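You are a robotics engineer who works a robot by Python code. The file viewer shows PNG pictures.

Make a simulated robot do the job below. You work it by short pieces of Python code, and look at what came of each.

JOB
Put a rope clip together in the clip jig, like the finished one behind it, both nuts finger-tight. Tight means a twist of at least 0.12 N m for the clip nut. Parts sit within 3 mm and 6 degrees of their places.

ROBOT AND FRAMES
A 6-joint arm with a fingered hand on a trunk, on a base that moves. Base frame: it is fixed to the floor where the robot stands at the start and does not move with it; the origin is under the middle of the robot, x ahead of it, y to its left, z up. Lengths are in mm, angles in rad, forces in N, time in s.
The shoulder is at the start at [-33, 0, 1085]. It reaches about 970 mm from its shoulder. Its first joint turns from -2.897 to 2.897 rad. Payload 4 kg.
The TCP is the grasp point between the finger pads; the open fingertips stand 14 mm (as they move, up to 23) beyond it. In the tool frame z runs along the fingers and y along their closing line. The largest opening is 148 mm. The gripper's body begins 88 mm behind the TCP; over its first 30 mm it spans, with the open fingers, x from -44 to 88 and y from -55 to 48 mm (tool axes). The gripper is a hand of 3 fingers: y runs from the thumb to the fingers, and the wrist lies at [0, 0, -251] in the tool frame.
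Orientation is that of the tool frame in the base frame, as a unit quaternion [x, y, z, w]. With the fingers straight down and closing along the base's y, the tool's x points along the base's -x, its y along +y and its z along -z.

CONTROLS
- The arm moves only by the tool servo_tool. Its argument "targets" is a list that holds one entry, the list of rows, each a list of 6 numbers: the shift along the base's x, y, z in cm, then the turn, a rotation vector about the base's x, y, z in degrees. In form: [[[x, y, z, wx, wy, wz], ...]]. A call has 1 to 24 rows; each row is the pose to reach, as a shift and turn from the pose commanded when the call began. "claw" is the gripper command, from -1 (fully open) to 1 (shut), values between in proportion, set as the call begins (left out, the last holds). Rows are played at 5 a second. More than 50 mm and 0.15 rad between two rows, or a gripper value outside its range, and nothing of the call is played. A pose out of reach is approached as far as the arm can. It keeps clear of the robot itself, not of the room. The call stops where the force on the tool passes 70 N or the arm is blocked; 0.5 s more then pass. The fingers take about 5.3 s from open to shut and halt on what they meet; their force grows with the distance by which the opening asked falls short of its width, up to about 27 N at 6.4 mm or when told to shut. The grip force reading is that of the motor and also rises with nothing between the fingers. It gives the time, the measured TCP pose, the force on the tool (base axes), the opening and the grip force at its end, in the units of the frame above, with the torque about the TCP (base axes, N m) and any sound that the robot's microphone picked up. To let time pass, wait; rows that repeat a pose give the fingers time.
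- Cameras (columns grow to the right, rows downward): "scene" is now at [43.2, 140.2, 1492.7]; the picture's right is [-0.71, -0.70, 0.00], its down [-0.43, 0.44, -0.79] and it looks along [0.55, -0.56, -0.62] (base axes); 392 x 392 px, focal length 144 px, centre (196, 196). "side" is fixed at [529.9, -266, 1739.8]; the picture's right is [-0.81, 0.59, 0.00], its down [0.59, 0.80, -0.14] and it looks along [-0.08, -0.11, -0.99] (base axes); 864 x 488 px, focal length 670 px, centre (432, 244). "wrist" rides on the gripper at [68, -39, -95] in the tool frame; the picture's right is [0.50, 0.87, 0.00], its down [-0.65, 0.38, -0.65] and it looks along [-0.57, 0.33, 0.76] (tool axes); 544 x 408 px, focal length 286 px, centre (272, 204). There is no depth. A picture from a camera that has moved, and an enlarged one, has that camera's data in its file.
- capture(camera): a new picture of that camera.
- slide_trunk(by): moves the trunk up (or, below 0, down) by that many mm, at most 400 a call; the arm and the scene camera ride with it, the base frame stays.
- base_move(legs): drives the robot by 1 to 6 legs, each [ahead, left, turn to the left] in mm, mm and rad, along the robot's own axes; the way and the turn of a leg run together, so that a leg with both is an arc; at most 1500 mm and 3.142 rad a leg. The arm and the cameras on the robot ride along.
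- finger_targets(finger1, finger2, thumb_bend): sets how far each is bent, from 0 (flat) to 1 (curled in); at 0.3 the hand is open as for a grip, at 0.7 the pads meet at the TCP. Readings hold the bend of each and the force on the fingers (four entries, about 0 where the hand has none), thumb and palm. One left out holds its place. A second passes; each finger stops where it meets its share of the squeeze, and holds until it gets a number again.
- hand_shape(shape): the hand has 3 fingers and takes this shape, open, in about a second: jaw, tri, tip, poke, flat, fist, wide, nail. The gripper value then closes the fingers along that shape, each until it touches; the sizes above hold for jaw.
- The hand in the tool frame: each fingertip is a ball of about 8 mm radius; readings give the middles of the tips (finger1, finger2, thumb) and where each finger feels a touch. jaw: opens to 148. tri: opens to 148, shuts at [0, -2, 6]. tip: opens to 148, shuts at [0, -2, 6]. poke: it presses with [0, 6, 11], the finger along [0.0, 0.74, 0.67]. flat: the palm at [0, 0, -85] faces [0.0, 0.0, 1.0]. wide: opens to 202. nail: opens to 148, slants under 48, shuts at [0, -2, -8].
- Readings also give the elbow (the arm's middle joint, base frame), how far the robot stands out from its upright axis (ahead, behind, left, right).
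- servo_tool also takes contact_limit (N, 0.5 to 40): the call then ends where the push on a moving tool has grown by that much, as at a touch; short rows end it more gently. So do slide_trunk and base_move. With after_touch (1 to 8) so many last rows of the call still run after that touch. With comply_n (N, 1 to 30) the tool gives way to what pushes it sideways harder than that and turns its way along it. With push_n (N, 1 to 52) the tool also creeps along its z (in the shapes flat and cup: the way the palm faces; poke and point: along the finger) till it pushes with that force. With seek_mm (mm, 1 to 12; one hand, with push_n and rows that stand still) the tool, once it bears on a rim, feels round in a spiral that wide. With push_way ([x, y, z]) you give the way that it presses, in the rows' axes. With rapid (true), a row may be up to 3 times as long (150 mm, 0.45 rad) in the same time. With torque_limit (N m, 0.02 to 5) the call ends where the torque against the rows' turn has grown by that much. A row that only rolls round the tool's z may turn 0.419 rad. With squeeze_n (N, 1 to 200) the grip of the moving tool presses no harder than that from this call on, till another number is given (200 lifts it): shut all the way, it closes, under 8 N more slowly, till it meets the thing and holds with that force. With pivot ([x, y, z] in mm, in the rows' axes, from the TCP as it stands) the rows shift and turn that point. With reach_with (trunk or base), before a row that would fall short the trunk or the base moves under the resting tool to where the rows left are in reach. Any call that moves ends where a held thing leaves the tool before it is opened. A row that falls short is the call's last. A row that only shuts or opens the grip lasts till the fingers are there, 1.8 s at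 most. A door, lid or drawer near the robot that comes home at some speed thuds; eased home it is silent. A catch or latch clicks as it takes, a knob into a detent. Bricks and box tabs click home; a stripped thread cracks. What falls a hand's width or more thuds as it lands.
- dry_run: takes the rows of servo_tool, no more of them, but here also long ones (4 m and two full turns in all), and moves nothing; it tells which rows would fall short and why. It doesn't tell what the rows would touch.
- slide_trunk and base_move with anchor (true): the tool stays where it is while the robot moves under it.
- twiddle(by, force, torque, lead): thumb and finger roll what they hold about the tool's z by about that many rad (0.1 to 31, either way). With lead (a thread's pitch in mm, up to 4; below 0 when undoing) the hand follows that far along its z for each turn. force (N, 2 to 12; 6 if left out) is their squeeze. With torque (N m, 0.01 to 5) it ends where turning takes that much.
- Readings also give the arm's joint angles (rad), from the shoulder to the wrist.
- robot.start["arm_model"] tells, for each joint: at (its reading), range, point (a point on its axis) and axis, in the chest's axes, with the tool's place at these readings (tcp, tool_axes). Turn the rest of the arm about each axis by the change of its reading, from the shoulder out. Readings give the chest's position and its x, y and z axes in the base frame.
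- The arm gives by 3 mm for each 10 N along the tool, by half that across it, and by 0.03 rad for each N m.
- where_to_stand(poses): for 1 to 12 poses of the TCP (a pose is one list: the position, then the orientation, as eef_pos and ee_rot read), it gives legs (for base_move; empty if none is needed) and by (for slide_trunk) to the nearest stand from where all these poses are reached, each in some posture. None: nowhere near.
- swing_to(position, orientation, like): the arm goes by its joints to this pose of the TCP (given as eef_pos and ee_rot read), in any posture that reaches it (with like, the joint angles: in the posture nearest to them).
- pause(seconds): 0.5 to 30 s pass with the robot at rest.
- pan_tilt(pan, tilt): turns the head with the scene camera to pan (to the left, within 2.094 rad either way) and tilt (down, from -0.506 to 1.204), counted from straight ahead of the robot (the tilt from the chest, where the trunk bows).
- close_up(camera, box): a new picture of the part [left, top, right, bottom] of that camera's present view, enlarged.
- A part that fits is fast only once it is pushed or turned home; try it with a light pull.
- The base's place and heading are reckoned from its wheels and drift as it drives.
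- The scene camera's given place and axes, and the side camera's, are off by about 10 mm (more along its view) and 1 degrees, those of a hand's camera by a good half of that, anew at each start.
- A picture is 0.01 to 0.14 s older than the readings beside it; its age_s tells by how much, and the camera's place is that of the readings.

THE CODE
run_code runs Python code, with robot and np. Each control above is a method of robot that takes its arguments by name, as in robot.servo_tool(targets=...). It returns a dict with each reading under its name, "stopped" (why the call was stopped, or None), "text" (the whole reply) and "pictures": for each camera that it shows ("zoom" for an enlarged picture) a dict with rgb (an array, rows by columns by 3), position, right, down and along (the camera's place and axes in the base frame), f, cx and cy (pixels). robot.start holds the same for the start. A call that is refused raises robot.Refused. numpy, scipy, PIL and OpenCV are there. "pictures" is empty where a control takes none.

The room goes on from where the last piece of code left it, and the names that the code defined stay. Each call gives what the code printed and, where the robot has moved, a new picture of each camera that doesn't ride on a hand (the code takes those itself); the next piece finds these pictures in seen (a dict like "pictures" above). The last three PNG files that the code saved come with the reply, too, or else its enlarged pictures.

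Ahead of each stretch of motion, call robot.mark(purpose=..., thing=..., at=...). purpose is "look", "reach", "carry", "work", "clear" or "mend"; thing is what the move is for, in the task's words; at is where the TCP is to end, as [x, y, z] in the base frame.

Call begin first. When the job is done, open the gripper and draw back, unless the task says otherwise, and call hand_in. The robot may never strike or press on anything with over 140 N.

Request:
begin()

```text
The code runs in /workdir/runs/start0.
clock: 0.0
eef_pos: [248.4, -342.1, 1079.3]
ee_rot: [0.0, 1.0, 0.0, 0.0]
ft_force: [-0.5, 0.7, -0.8]
torque: [0.02, -0.02, 0.01]
gripper_width: 148.1
grip_force: 0.0
shape: jaw
bend: [0.3, 0.3, 0.3]
finger forces: [0.0, 0.1, 0.0, 0.0, 0.0, 0.0]
fingertips: [[70.4, 41.0, 6.1], [-70.8, 40.8, 6.6], [-0.1, -81.8, 6.5]]
joint angles: [0.963, 0.106, 0.0, 1.805, 0.148, 1.14, -2.59]
elbow: [71.9, -67.8, 1442.3]
trunk travel left (down, up): [-237.0, 80.0]
robot x, y, heading: [-2.1, 2.2, 0.005]
stands out: [331.0, 298.0, 363.0, 433.0]
chest position: [-62.5, 0.7, 1089.7]
chest axes: [[0.9867, 0.0, -0.1625], [0.0, 1.0, 0.0], [0.1625, 0.0, 0.9867]]
head pan, tilt: [-0.792, 0.667]
at 0 s; pictures: scene, side
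```

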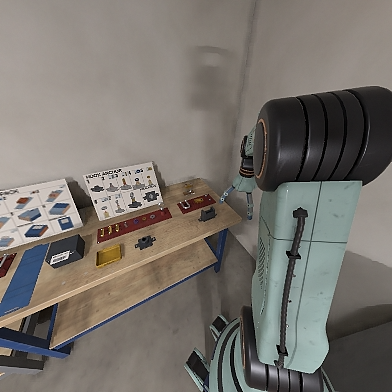

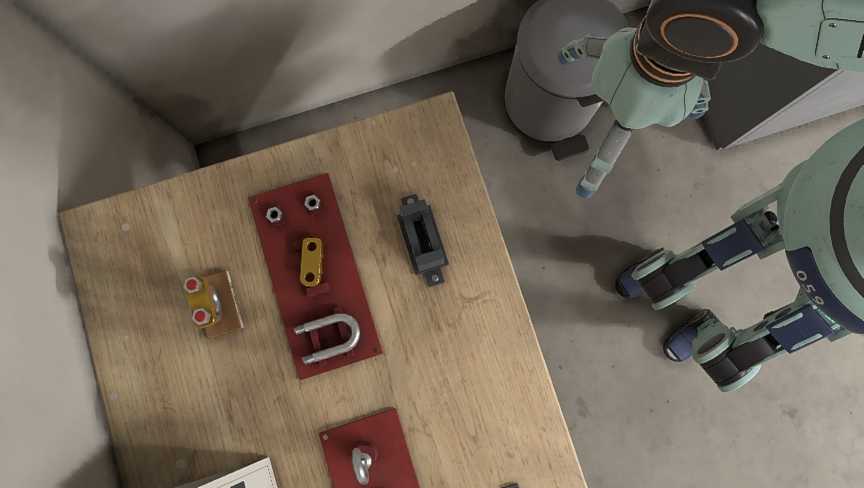

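```python
import json
from PIL import Image
print({k:v for k,v in robot.start.items() if k not in('pictures','text')})
for k,p in robot.start['pictures'].items():
    print(k,{a:b for a,b in p.items() if a!='rgb'})
def save(p,name):
    Image.fromarray(np.asarray(p['rgb']).astype('uint8')).save(name)
r=robot.close_up(camera='side',box=[230,160,400,390]); z1=r['pictures']['zoom']; save(z1,'z1.png'); print(z1['rgb'].shape,{a:b for a,b in z1.items() if a!='rgb'})
r=robot.close_up(camera='side',box=[160,250,270,360]); z2=r['pictures']['zoom']; save(z2,'z2.png')
r=robot.close_up(camera='side',box=[365,180,485,300]); z3=r['pictures']['zoom']; save(z3,'z3.png')
```

```text
{'stopped': None, 'clock': 0.0, 'eef_pos': [248.4, -342.1, 1079.3], 'ee_rot': [0.0, 1.0, 0.0, 0.0], 'ft_force': [-0.5, 0.7, -0.8], 'torque': [0.02, -0.02, 0.01], 'gripper_width': 148.1, 'grip_force': 0.0, 'shape': 'jaw', 'bend': [0.3, 0.3, 0.3], 'finger forces': [0.0, 0.1, 0.0, 0.0, 0.0, 0.0], 'fingertips': [[70.4, 41.0, 6.1], [-70.8, 40.8, 6.6], [-0.1, -81.8, 6.5]], 'joint angles': [0.963, 0.106, 0.0, 1.805, 0.148, 1.14, -2.59], 'elbow': [71.9, -67.8, 1442.3], 'trunk travel left (down, up)': [-237.0, 80.0], 'robot x, y, heading': [-2.1, 2.2, 0.005], 'stands out': [331.0, 298.0, 363.0, 433.0], 'chest position': [-62.5, 0.7, 1089.7], 'chest axes': [[0.9867, 0.0, -0.1625], [0.0, 1.0, 0.0], [0.1625, 0.0, 0.9867]], 'head pan, tilt': [-0.792, 0.667], 'arm_model': {'at': [0.96307, 0.10734, 0.0, 1.80537, 0.14783, 1.13918, -2.58989], 'range': [[-2.86234, 2.86234], [-1.46608, 2.05949], [0.0, 0.0], [0.03491, 2.56563], [-2.86234, 2.86234], [-2.00713, 2.00713], [-3.00197, 3.00197]], 'point': [[30.0, 0.0, -167.5], [30.0, 0.0, 0.0], [36.9, -9.9, 111.7], [74.5, -64.0, 368.2], [141.2, -160.0, 366.9], [267.7, -341.7, 288.2],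 [279.1, -341.7, 219.1]], 'axis': [[0.0, 0.0, -1.0], [0.821, 0.571, 0.0], [0.0, 0.0, 0.0], [0.821, 0.571, 0.0], [0.5379, -0.7735, -0.3352], [0.8402, 0.5242, 0.1387], [0.1629, 0.0, -0.9866]], 'slides': [False, False, False, False, False, False, False], 'tcp': [308.5, -341.7, 40.8], 'tool_axes': [[-0.9866, -0.0002, -0.1629], [-0.0002, 1.0, 0.0], [0.1629, 0.0, -0.9866]]}}
scene {'position': array([  43.2,  140.2, 1492.7]), 'right': array([-0.7116, -0.7026,  0.    ]), 'down': array([-0.4344,  0.44  , -0.786 ]), 'along': array([ 0.5522, -0.5593, -0.6182]), 'f': 144.1, 'cx': 196.0, 'cy': 196.0, 'age_s': 0.036}
wrist {'position': array([ 180.8, -381. , 1172.2]), 'right': array([-5.009e-01,  8.654e-01, -1.000e-04]), 'down': array([0.6546, 0.3789, 0.654 ]), 'along': array([ 0.5661,  0.3276, -0.7565]), 'f': 286.1, 'cx': 272.0, 'cy': 204.0, 'age_s': 0.026}
side {'position': array([ 529.9, -266. , 1739.8]), 'right': array([-0.8055,  0.5926,  0.    ]), 'down': array([ 0.5869,  0.7977, -0.1389]), 'along': array([-0.0823, -0.1119, -0.9903]), 'f': 670.4, 'cx': 432.0, 'cy': 244.0, 'age_s': 0.108}
(488, 864, 3) {'position': array([ 529.9, -266. , 1739.8]), 'right': array([-0.8055,  0.5926,  0.    ]), 'down': array([ 0.5869,  0.7977, -0.1389]), 'along': array([-0.0823, -0.1119, -0.9903]), 'f': 1422.4, 'cx': 680.2, 'cy': 178.2, 'age_s': 0.108}
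at 0 s; pictures: z1.png, z2.png, z3.png
```

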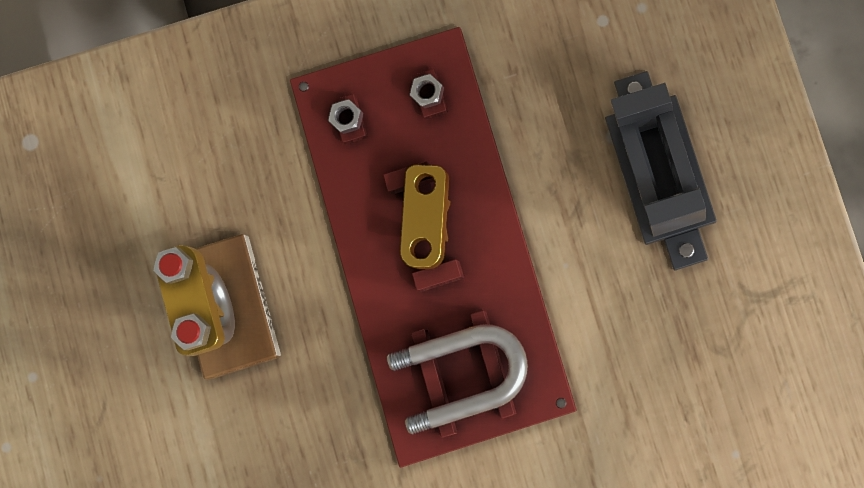

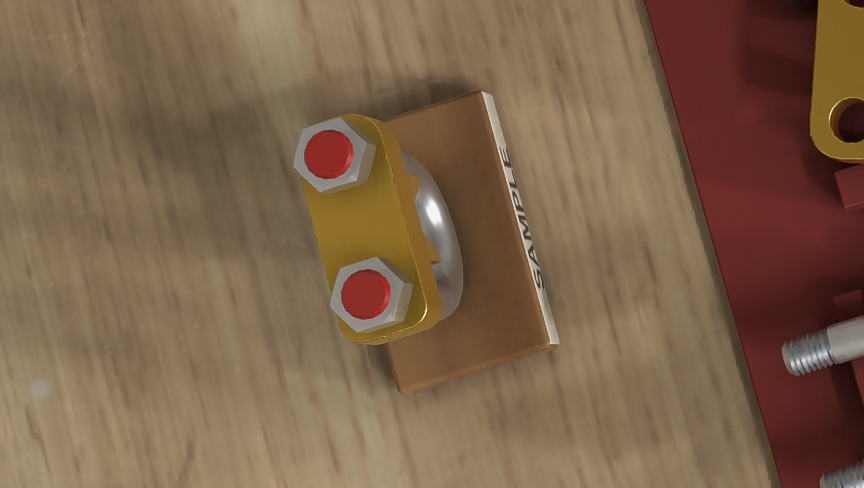

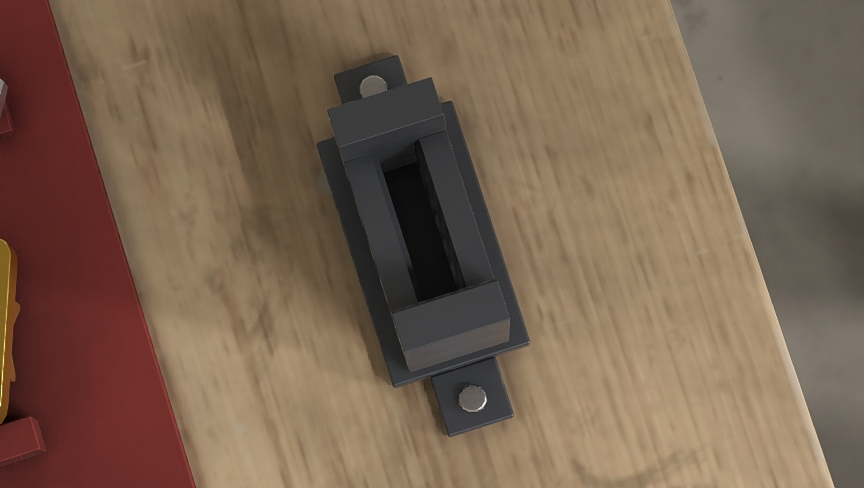

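```python
r=robot.close_up(camera='scene',box=[168,172,234,238]); s1=r['pictures']['zoom']; save(s1,'z1.png'); print(s1['rgb'].shape,{a:b for a,b in s1.items() if a!='rgb'})
Image.fromarray(s1['rgb']).resize((1176,1176),Image.BICUBIC).save('z1.png')
r=robot.close_up(camera='scene',box=[78,150,178,250]); s2=r['pictures']['zoom']; Image.fromarray(s2['rgb']).resize((1176,1176),Image.BICUBIC).save('z2.png')
r=robot.capture(camera='wrist'); w0=r['pictures']['wrist']; save(w0,'z3.png')
```

```text
(392, 392, 3) {'position': array([  43.2,  140.2, 1492.7]), 'right': array([-0.7116, -0.7026,  0.    ]), 'down': array([-0.4344,  0.44  , -0.786 ]), 'along': array([ 0.5522, -0.5593, -0.6182]), 'f': 856.0, 'cx': 166.3, 'cy': 142.5, 'age_s': 0.036}
at 0 s; pictures: z1.png, z2.png, z3.png
```

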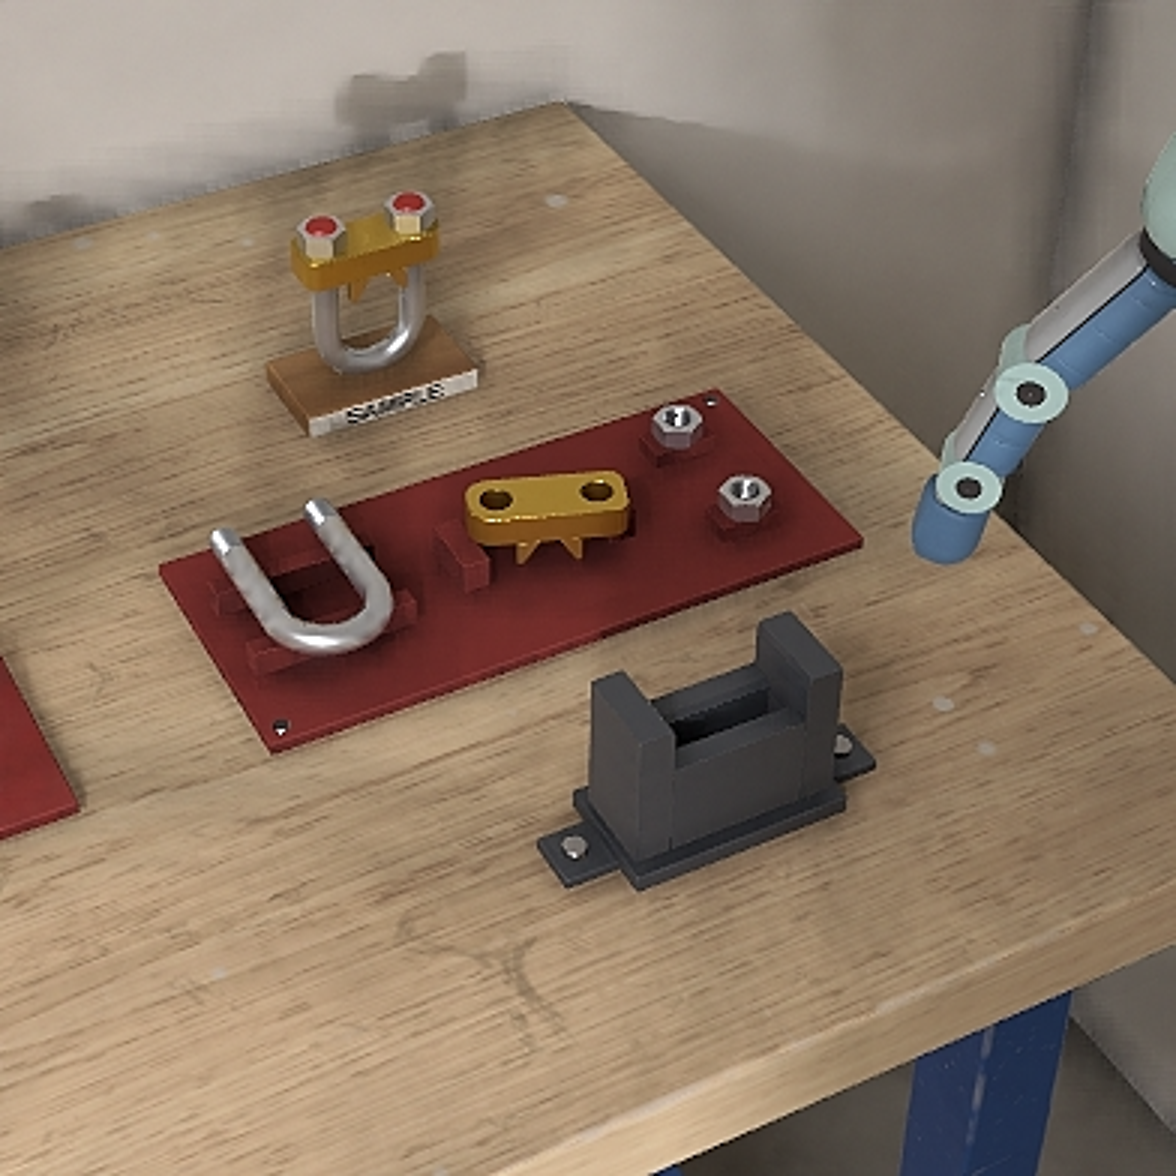

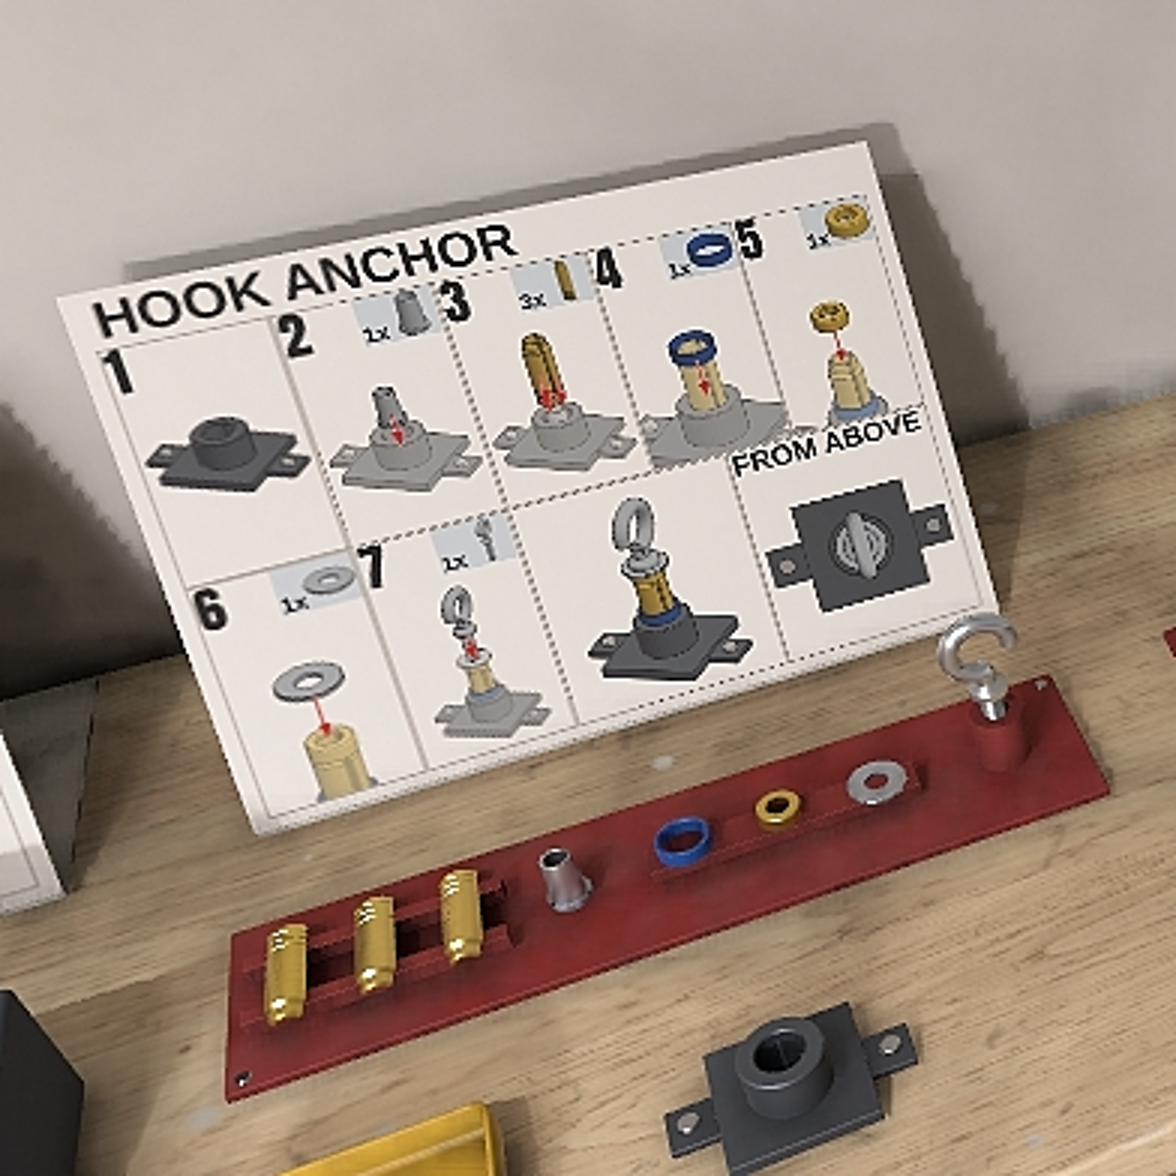

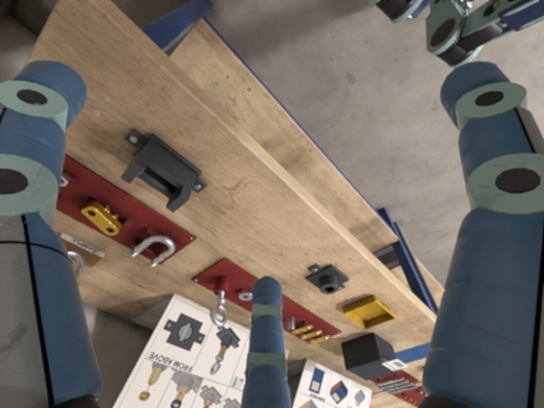

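```python
def zoom(cam,box,name=None,scale=1):
    r=robot.close_up(camera=cam,box=box); p=dict(r['pictures']['zoom'])
    if scale!=1:
        h,w=p['rgb'].shape[:2]
        p['rgb']=np.asarray(Image.fromarray(p['rgb']).resize((int(w*scale),int(h*scale)),Image.BICUBIC))
        for k in('f','cx','cy'): p[k]=p[k]*scale
    if name: save(p,name)
    return p
wA=zoom('wrist',[110,120,230,220],'z1.png',2)
wB=zoom('wrist',[50,160,210,290],'z2.png',2)
wC=zoom('wrist',[110,215,200,283],'z3.png',2)
for p in (wA,wB,wC): print({a:b for a,b in p.items() if a!='rgb'})
```

```text
{'position': array([ 180.8, -381. , 1172.2]), 'right': array([-5.009e-01,  8.654e-01, -1.000e-04]), 'down': array([0.6546, 0.3789, 0.654 ]), 'along': array([ 0.5661,  0.3276, -0.7565]), 'f': 2334.2, 'cx': 1376.4, 'cy': 685.4, 'age_s': 0.026}
{'position': array([ 180.8, -381. , 1172.2]), 'right': array([-5.009e-01,  8.654e-01, -1.000e-04]), 'down': array([0.6546, 0.3789, 0.654 ]), 'along': array([ 0.5661,  0.3276, -0.7565]), 'f': 1795.6, 'cx': 1435.4, 'cy': 276.2, 'age_s': 0.026}
{'position': array([ 180.8, -381. , 1172.2]), 'right': array([-5.009e-01,  8.654e-01, -1.000e-04]), 'down': array([0.6546, 0.3789, 0.654 ]), 'along': array([ 0.5661,  0.3276, -0.7565]), 'f': 3432.8, 'cx': 1948.0, 'cy': -132.0, 'age_s': 0.026}
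at 0 s; pictures: z1.png, z2.png, z3.png
```

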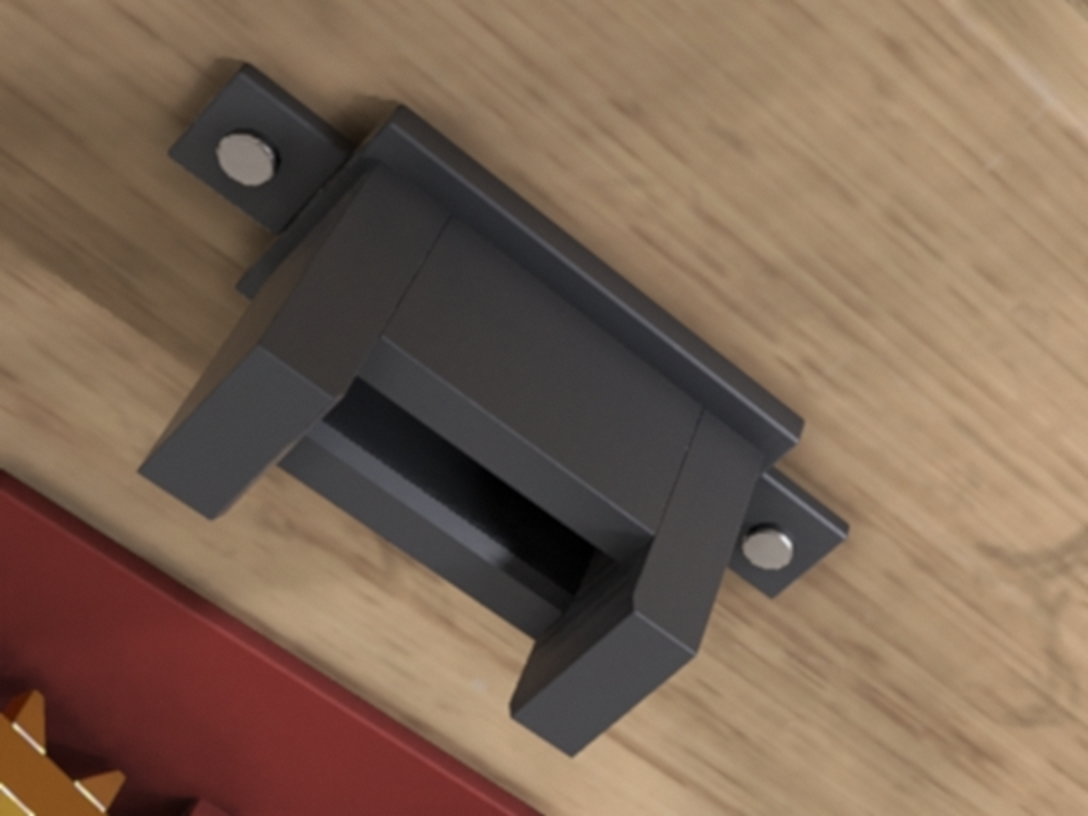

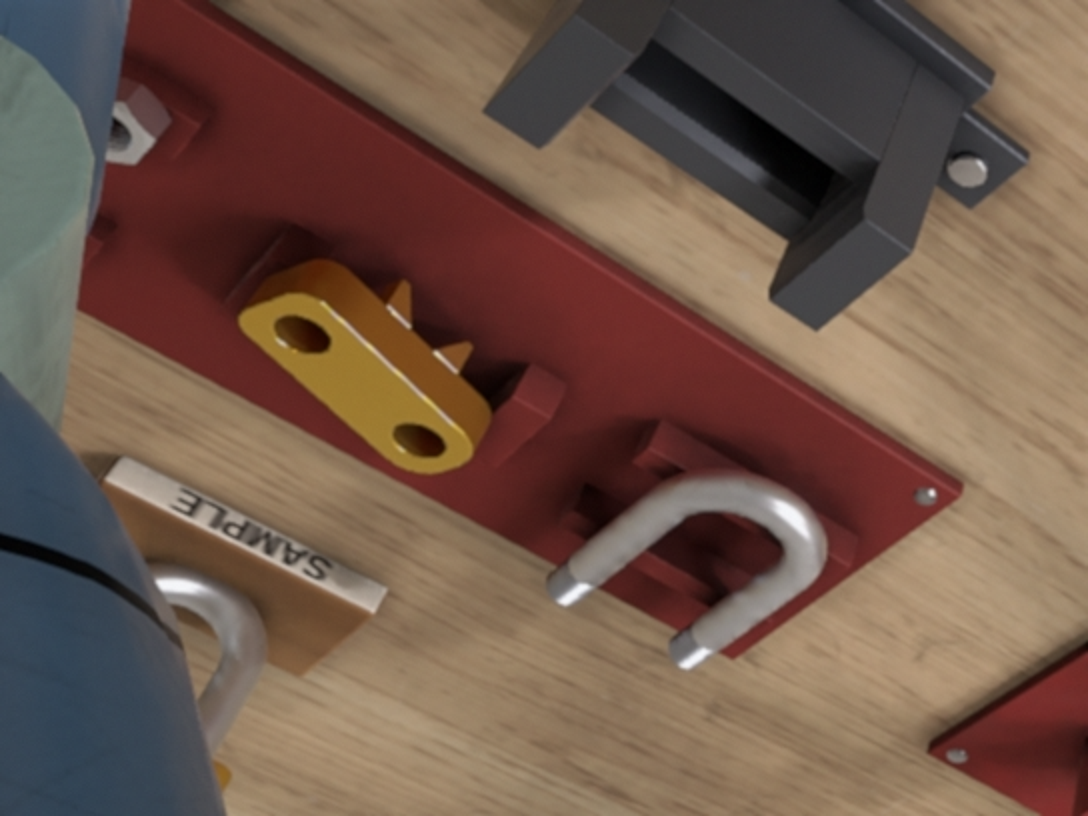

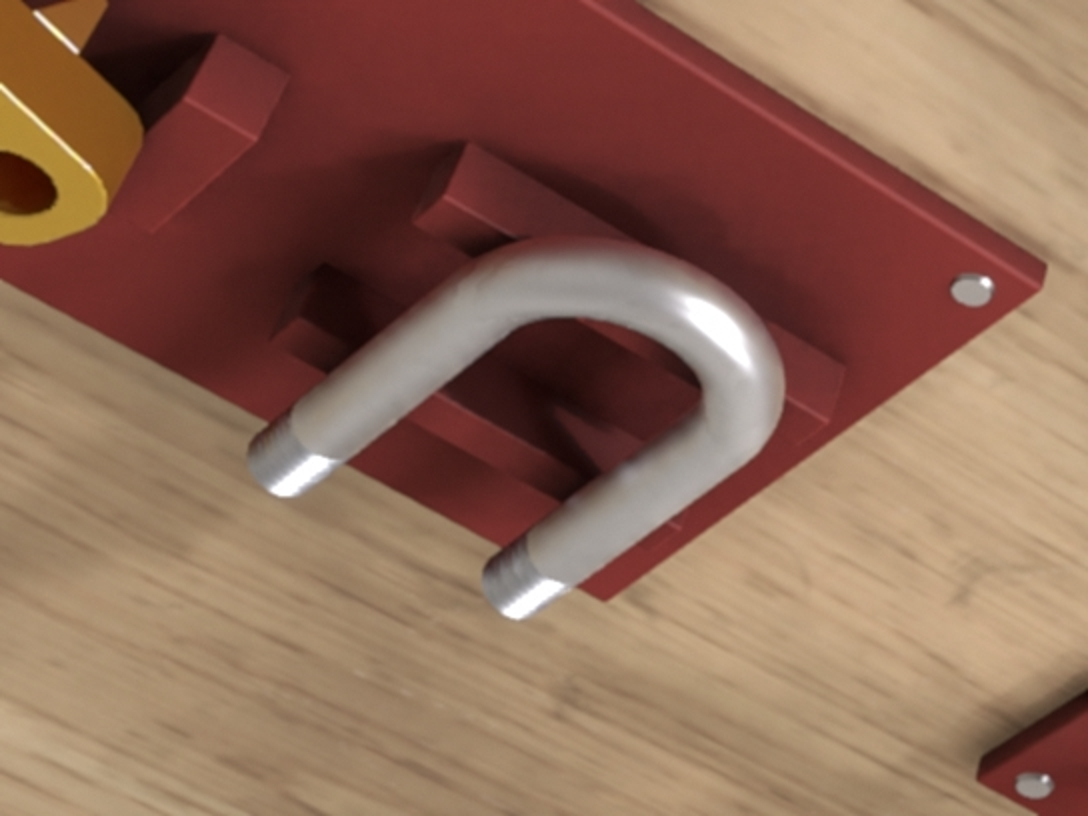

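```python
dA=zoom('side',[280,298,390,388],'z1.png',1.5)
dB=zoom('side',[270,222,360,302],'z2.png',1.5)
dC=zoom('side',[240,165,340,245],'z3.png',1.5)
```

```text
at 0 s; pictures: z1.png, z2.png, z3.png
```

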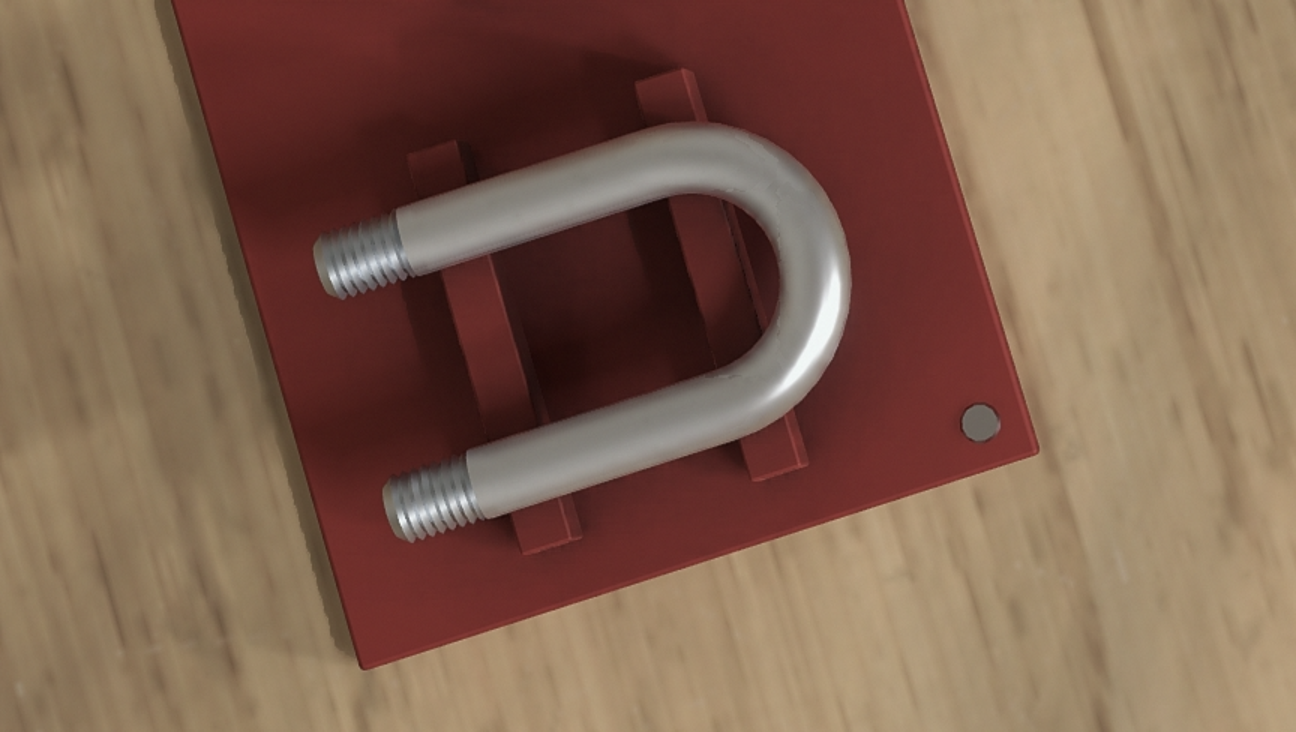

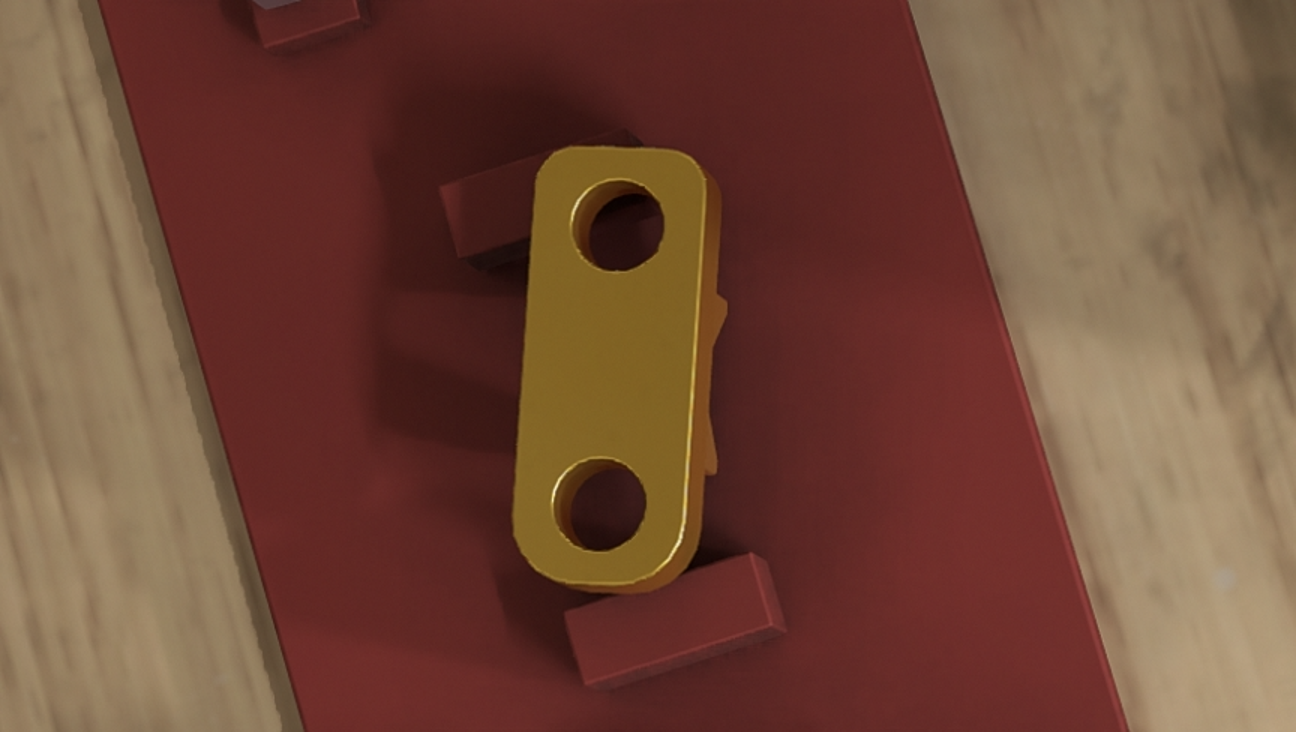

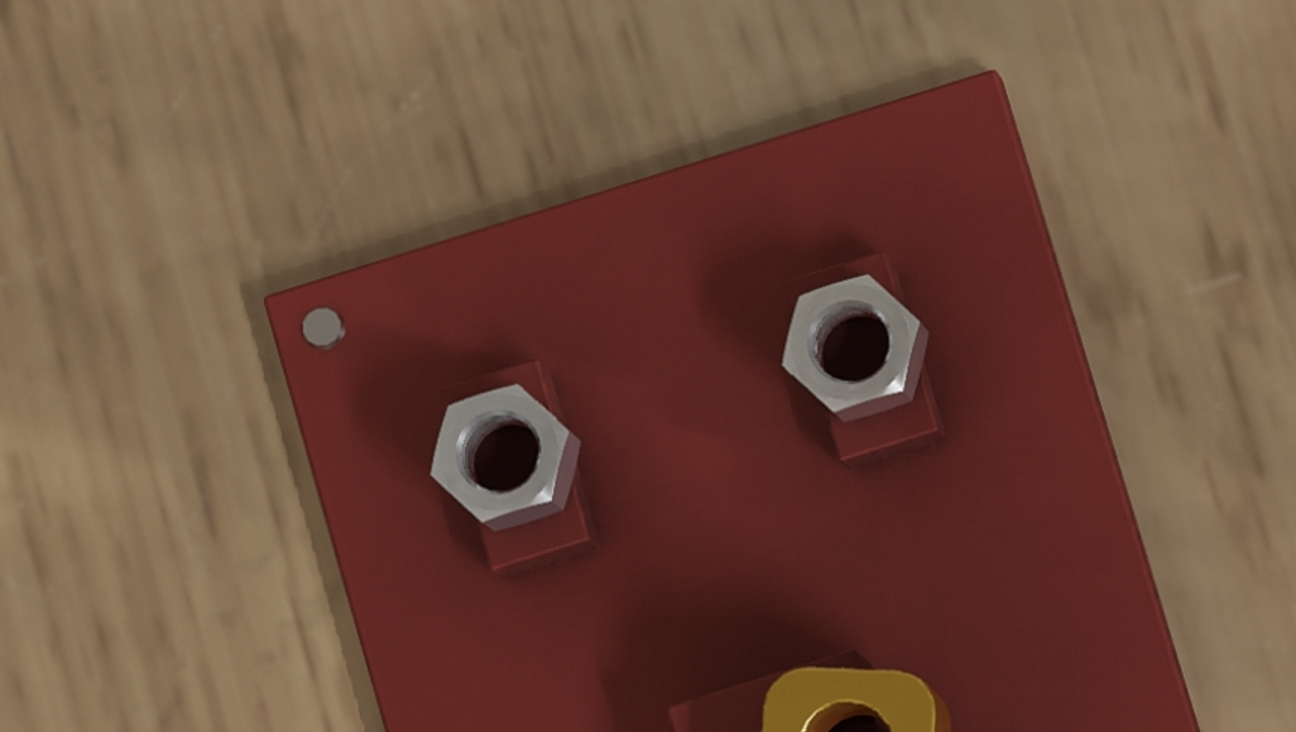

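```python
dD=zoom('side',[385,188,465,292],'z1.png',1.5)
sA=zoom('scene',[175,178,219,222],'z2.png',3)
dE=zoom('side',[170,262,260,344],'z3.png',1.5)
```

```text
at 0 s; pictures: z1.png, z2.png, z3.png
```

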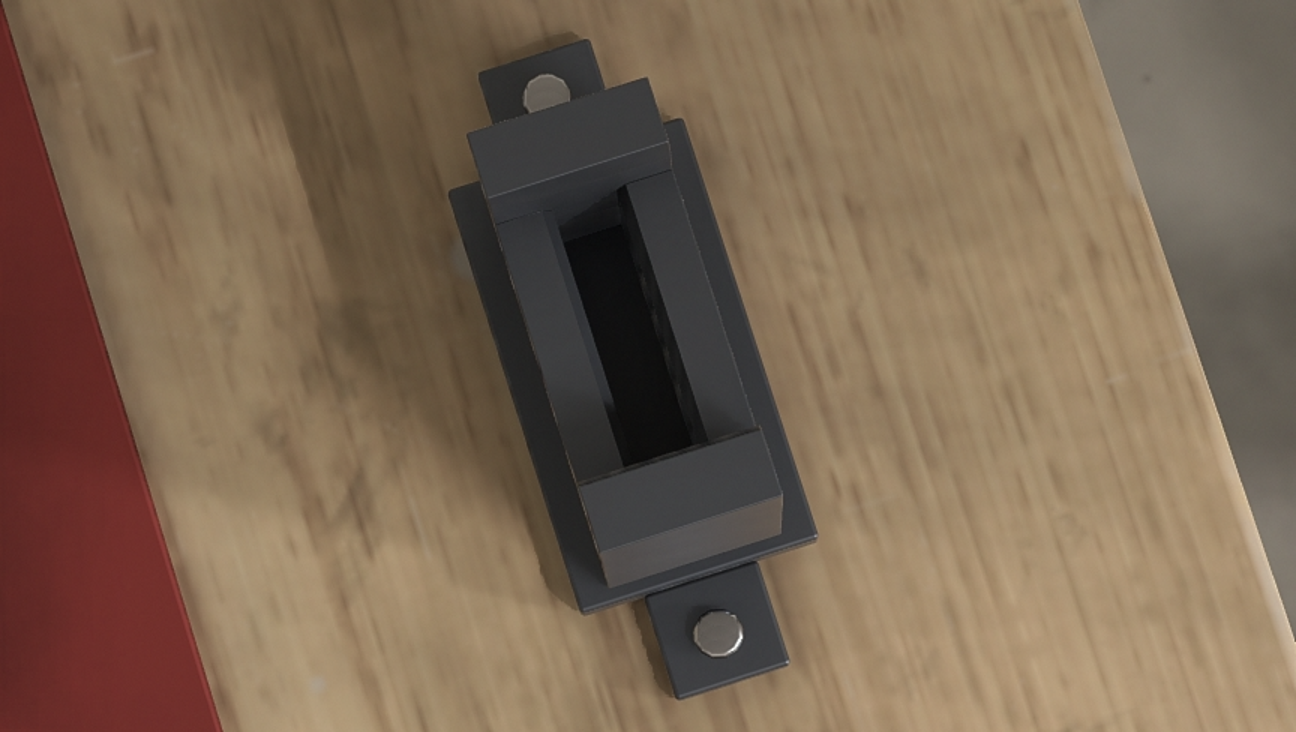

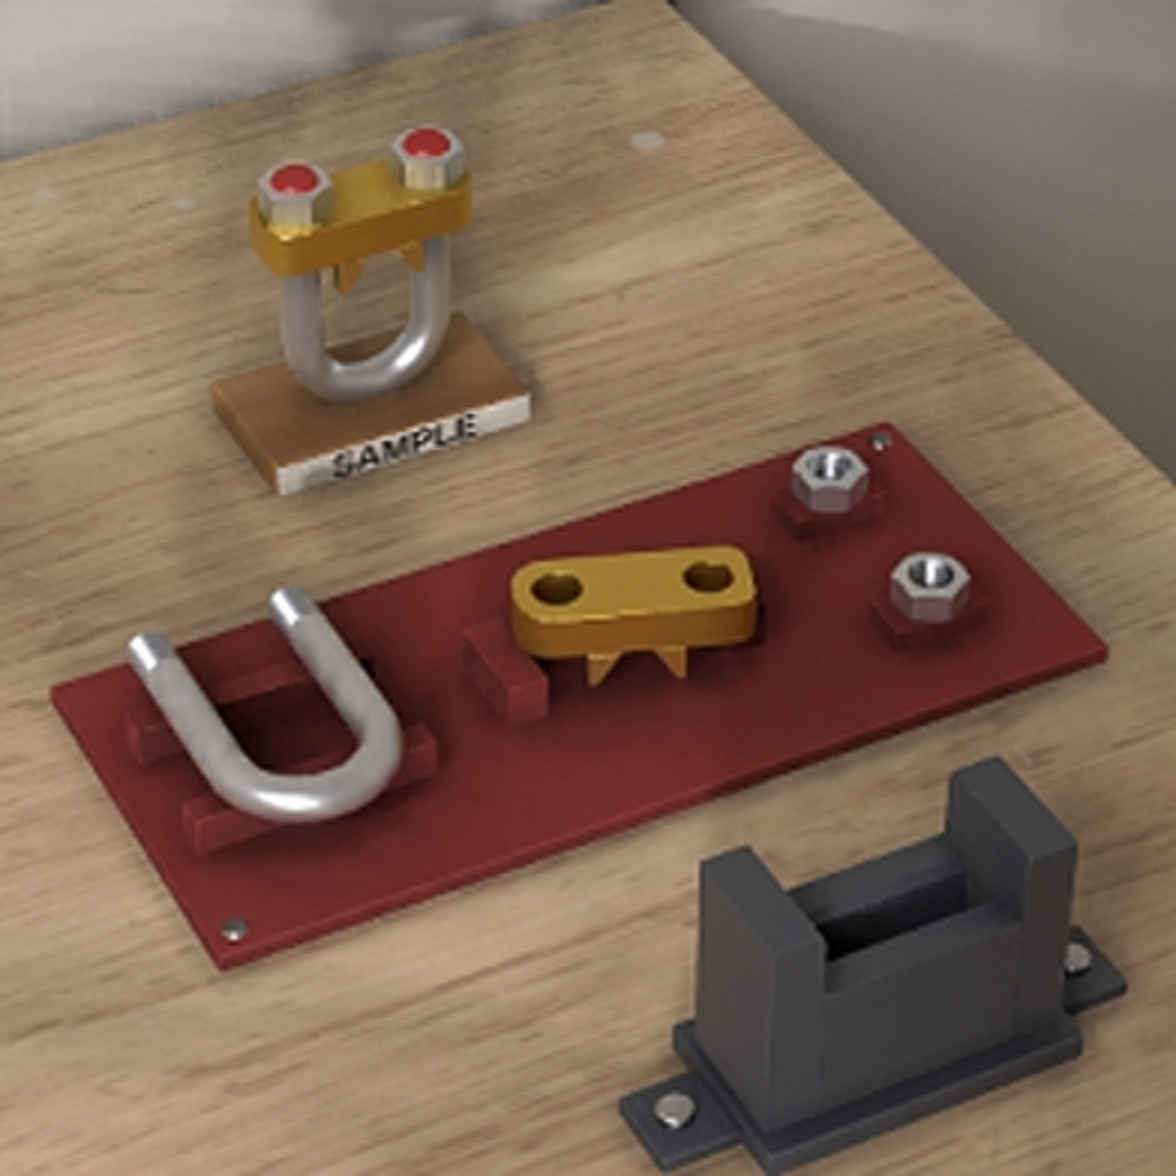

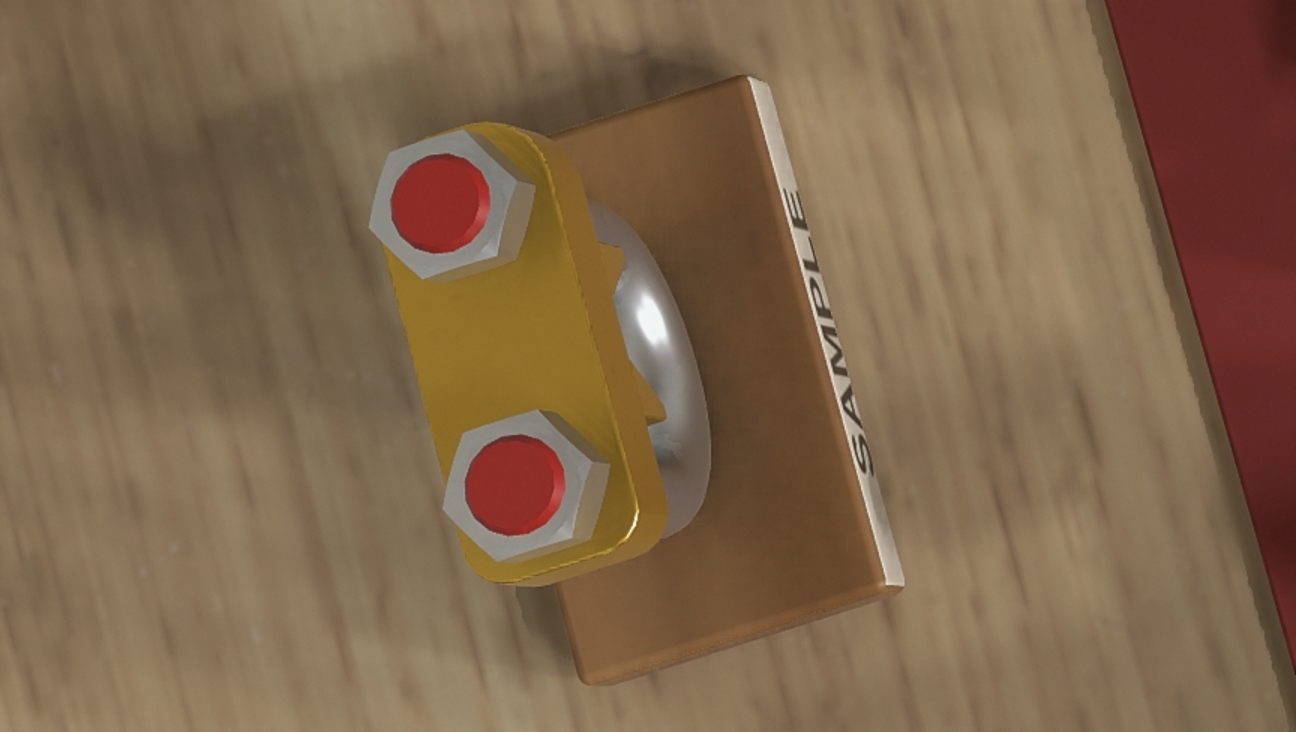

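```python
from scipy.spatial.transform import Rotation as Rot
from scipy.optimize import least_squares
np.set_printoptions(precision=2,suppress=True,linewidth=160)
for p in (dA,dB,dC,dD,dE): p['cam']='side'
sA['cam']='scene'
for p in (wA,wB,wC): p['cam']='wrist'
OBS=[]
def add(p,**kw):
    for k,v in kw.items(): OBS.append((p,k,np.array(v,float)))
add(dD,Rof=(468,133),Ron=(647,78),Rin=(667,141),Rif=(487,198),Lif=(579,485),Lin=(760,429),Lon=(782,493),Lof=(600,551),sR=(546,95),sL=(717,633),bLn=(817,537),slRf=(543,211),slRn=(626,185),wRn=(671,170))
add(wA,Ron=(260,345),Rin=(336,396),Rif=(213,518),Rof=(139,470),Lin=(636,612),Lon=(696,654),Lof=(572,756),Lif=(511,714),sR=(245,159),sL=(767,549),bLn=(799,436),wRn=(384,336),slRn=(357,377),slRf=(305,436))
add(sA,Rof=(996,757),Rif=(951,772),Rin=(1030,857),Ron=(1077,839),Lof=(700,862),Lif=(748,847),Lin=(826,936),Lon=(777,953),sL=(675,1108),sR=(1076,957),msL=(234,928),msR=(880,440),mLn=(222,962),mRn=(1107,650),mRf=(889,423),mLf=(51,691),hL=(556,588),hR=(708,577),nf=(829,465),nn=(930,572),dotL=(294,178),dotR=(427,142))
add(dA,msL=(980,423),mLn=(1037,451),mLf=(363,668))
add(dB,hR=(617,225),hL=(599,503))
add(dC,msR=(322,327),mRf=(266,298),mRn=(996,71),nf=(499,452),nn=(850,341))
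add(dE,dotR=(438,203),dotL=(513,485))
add(wB,hR=(302,334),hL=(419,440))
add(wC,msL=(971,290),mLn=(1043,286),mLf=(607,601))
CAL={c:np.zeros(6) for c in('side','scene','wrist')}
def campose(p,cal=None):
    cal=CAL if cal is None else cal
    R=np.array([p['right'],p['down'],p['along']]).T
    d=cal[p['cam']]
    return np.array(p['position'])+R@d[:3], R@Rot.from_rotvec(d[3:]).as_matrix()
def proj(p,X,cal=None):
    c,R=campose(p,cal); q=(np.asarray(X,float)-c)@R
    return np.stack([p['cx']+p['f']*q[...,0]/q[...,2],p['cy']+p['f']*q[...,1]/q[...,2]],-1)
def ray(p,uv,cal=None):
    c,R=campose(p,cal); d=R@np.array([(uv[0]-p['cx'])/p['f'],(uv[1]-p['cy'])/p['f'],1]); return c,d/np.linalg.norm(d)
def onz(p,uv,z):
    c,d=ray(p,uv); return c+d*(z-c[2])/d[2]
def tri(lst):
    A=np.zeros((3,3));b=np.zeros(3)
    for p,uv in lst:
        c,d=ray(p,uv);M=np.eye(3)-np.outer(d,d);A+=M;b+=M@c
    return np.linalg.solve(A,b)
LEVEL=[['Rof','Ron','Rin','Rif','Lif','Lin','Lon','Lof'],['mLn','mLf','mRn','mRf'],['msL','msR'],['sL','sR'],['nf','nn'],['dotL','dotR']]
KNOWN=[]
def bundle(verbose=True):
    global P
    names=sorted({k for _,k,_ in OBS if sum(1 for o in OBS if o[1]==k)>1})
    X0=np.array([tri([(p,uv) for p,k,uv in OBS if k==n]) for n in names])
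    cams=list(CAL)
    def un(x):
        return {c:x[6*i:6*i+6]*np.array([1,1,1,1e-3,1e-3,1e-3]) for i,c in enumerate(cams)},dict(zip(names,x[6*len(cams):].reshape(-1,3)))
    def res(x):
        cal,PP=un(x);r=[]
        for p,k,uv in OBS:
            if k in PP: r+=list((proj(p,PP[k],cal)-uv)/1.5)
        for p,X,uv,s in KNOWN: r+=list((proj(p,X,cal)-uv)/s)
        for c in cams:
            s=0.55 if c=='wrist' else 1
            r+=list(cal[c][:3]/(np.array([6,6,10])*s))+list(cal[c][3:]/(0.011*s))
        for g in LEVEL:
            z=np.array([PP[k][2] for k in g]); r+=list((z-z.mean())/0.2)
        return np.array(r)
    x0=np.concatenate([np.concatenate([CAL[c]*np.array([1,1,1,1e3,1e3,1e3]) for c in cams]),X0.ravel()])
    s=least_squares(res,x0,loss='soft_l1',f_scale=2)
    cal,P=un(s.x);CAL.update(cal)
    if verbose:
        for c in cams: print(c,cal[c][:3],np.degrees(cal[c][3:]))
        for n in names: print(n,P[n],[round(float(np.linalg.norm(proj(p,P[n])-uv)),1) for p,k,uv in OBS if k==n])
    return s
s=bundle()
```

```text
side [1.46 0.83 0.36] [ 0.41 -0.92 -0.11]
scene [ 0.95  0.23 -1.94] [ 0.88 -0.11  0.35]
wrist [-0.63  0.21  0.52] [0.32 0.19 0.32]
Lif [ 491.84 -376.42  861.53] [0.6, 0.6, 2.0]
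Lin [ 458.17 -365.    861.73] [0.6, 1.5, 3.7]
Lof [ 496.11 -364.06  861.62] [0.4, 0.5, 0.8]
Lon [ 462.11 -352.93  861.75] [0.9, 0.7, 2.2]
Rif [ 473.85 -431.2   861.54] [0.2, 1.2, 2.0]
Rin [ 439.92 -419.82  861.62] [0.2, 1.6, 2.4]
Rof [ 469.58 -443.55  861.59] [0.8, 1.7, 2.9]
Ron [ 435.89 -432.24  861.71] [1.5, 0.5, 2.5]
bLn [ 456.94 -347.98  798.9 ] [1.1, 1.1]
dotL [ 758.6  -473.26  887.63] [0.3, 0.1]
dotR [ 745.23 -513.41  887.62] [0.9, 0.4]
hL [ 623.36 -443.76  827.86] [1.2, 0.2, 0.9]
hR [ 597.32 -476.89  827.53] [0.1, 0.4, 0.7]
mLf [ 718.44 -339.49  798.44] [0.0, 0.9, 1.0]
mLn [ 604.49 -301.68  798.36] [1.5, 0.9, 0.6]
mRf [ 632.79 -596.47  798.41] [0.9, 0.4]
mRn [ 519.05 -558.27  798.35] [1.1, 0.4]
msL [ 609.74 -311.34  799.61] [1.3, 0.7, 0.8]
msR [ 628.13 -586.92  799.64] [0.5, 0.2]
nf [ 615.11 -548.08  818.3 ] [0.1, 0.0]
nn [ 561.76 -530.4   818.3 ] [0.4, 0.2]
sL [ 484.55 -343.95  800.69] [0.5, 0.9, 0.5]
sR [ 447.88 -453.19  800.75] [1.5, 2.1, 3.1]
slRf [ 465.57 -425.16  843.5 ] [4.9, 4.0]
slRn [ 449.52 -420.3   843.16] [2.7, 2.1]
wRn [ 440.61 -418.35  841.44] [0.0, 0.0]
at 0 s; pictures: none, as the robot has not moved
```

```python
_zoom=zoom
def zoom(cam,box,name=None,scale=1):
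    p=_zoom(cam,box,name,scale); p['cam']=cam; return p
hA=zoom('side',[540,20,740,210],'z1.png',1.5)
hB=zoom('scene',[205,125,305,225],'z2.png',3)
u=P['mLf']-P['mRf']+P['mLn']-P['mRn'];u[2]=0;u/=np.linalg.norm(u);v=np.array([u[1],-u[0],0]);ez=np.array([0,0,1.])
J=np.mean([P[k] for k in LEVEL[0]],0)
def st(X): X=np.asarray(X);return np.array([(X-J)@u,(X-J)@v,X[2]])
print(u,v,J,np.degrees(np.arctan2(v[1],v[0])))
for k in P: print(k,st(P[k]))
print('thread start R',st(tri([(dA,(404,243)),(wC,(318,432)),(sA,(299,619))])))
print('thread start L',st(tri([(dA,(474,485)),(wC,(552,558)),(sA,(158,665))])))
for uv in [(320,269),(390,512),(848,262),(779,281),(640,131),(658,199),(700,376),(720,444)]: print(uv,st(onz(dA,uv,816)))
```

```text
[0.32 0.95 0.  ] [ 0.95 -0.32  0.  ] [ 465.93 -398.15  861.64] -18.4242133247055
Lif [ 28.81  17.71 861.53]
Lin [ 29.   -17.84 861.73]
Lof [ 41.88  17.86 861.62]
Lon [ 41.7  -17.92 861.75]
Rif [-28.86  17.96 861.54]
Rin [-28.78 -17.83 861.62]
Rof [-41.92  17.81 861.59]
Ron [-41.83 -17.73 861.71]
bLn [ 44.76 -24.39 798.9 ]
dotL [ 21.24 301.41 887.63]
dotR [-21.08 301.41 887.62]
hL [  6.49 163.77 827.86]
hR [-33.17 149.54 827.53]
mLf [135.46 221.02 798.44]
mLn [135.32 100.96 798.36]
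mRf [-135.42  220.98  798.41]
mRn [-135.12  101.    798.35]
msL [127.81 108.99 799.61]
msR [-127.83  213.54  799.64]
nf [-95.09 188.92 818.3 ]
nn [-95.19 132.71 818.3 ]
sL [ 57.31   0.53 800.69]
sR [-57.92   0.27 800.75]
slRf [-25.74   8.2  843.5 ]
slRn [-26.19  -8.57 843.16]
wRn [-27.17 -17.64 841.44]
thread start R [ 70.36 191.57 819.58]
thread start L [112.52 191.38 819.61]
(320, 269) [ 69.87 205.97 816.  ]
(390, 512) [112.26 205.86 816.  ]
(848, 262) [ 95.84 120.71 816.  ]
(779, 281) [ 95.34 132.71 816.  ]
(640, 131) [ 64.11 147.92 816.  ]
(658, 199) [ 75.99 148.26 816.  ]
(700, 376) [106.46 149.9  816.  ]
(720, 444) [118.28 149.91 816.  ]
at 0 s; pictures: z1.png, z2.png
```

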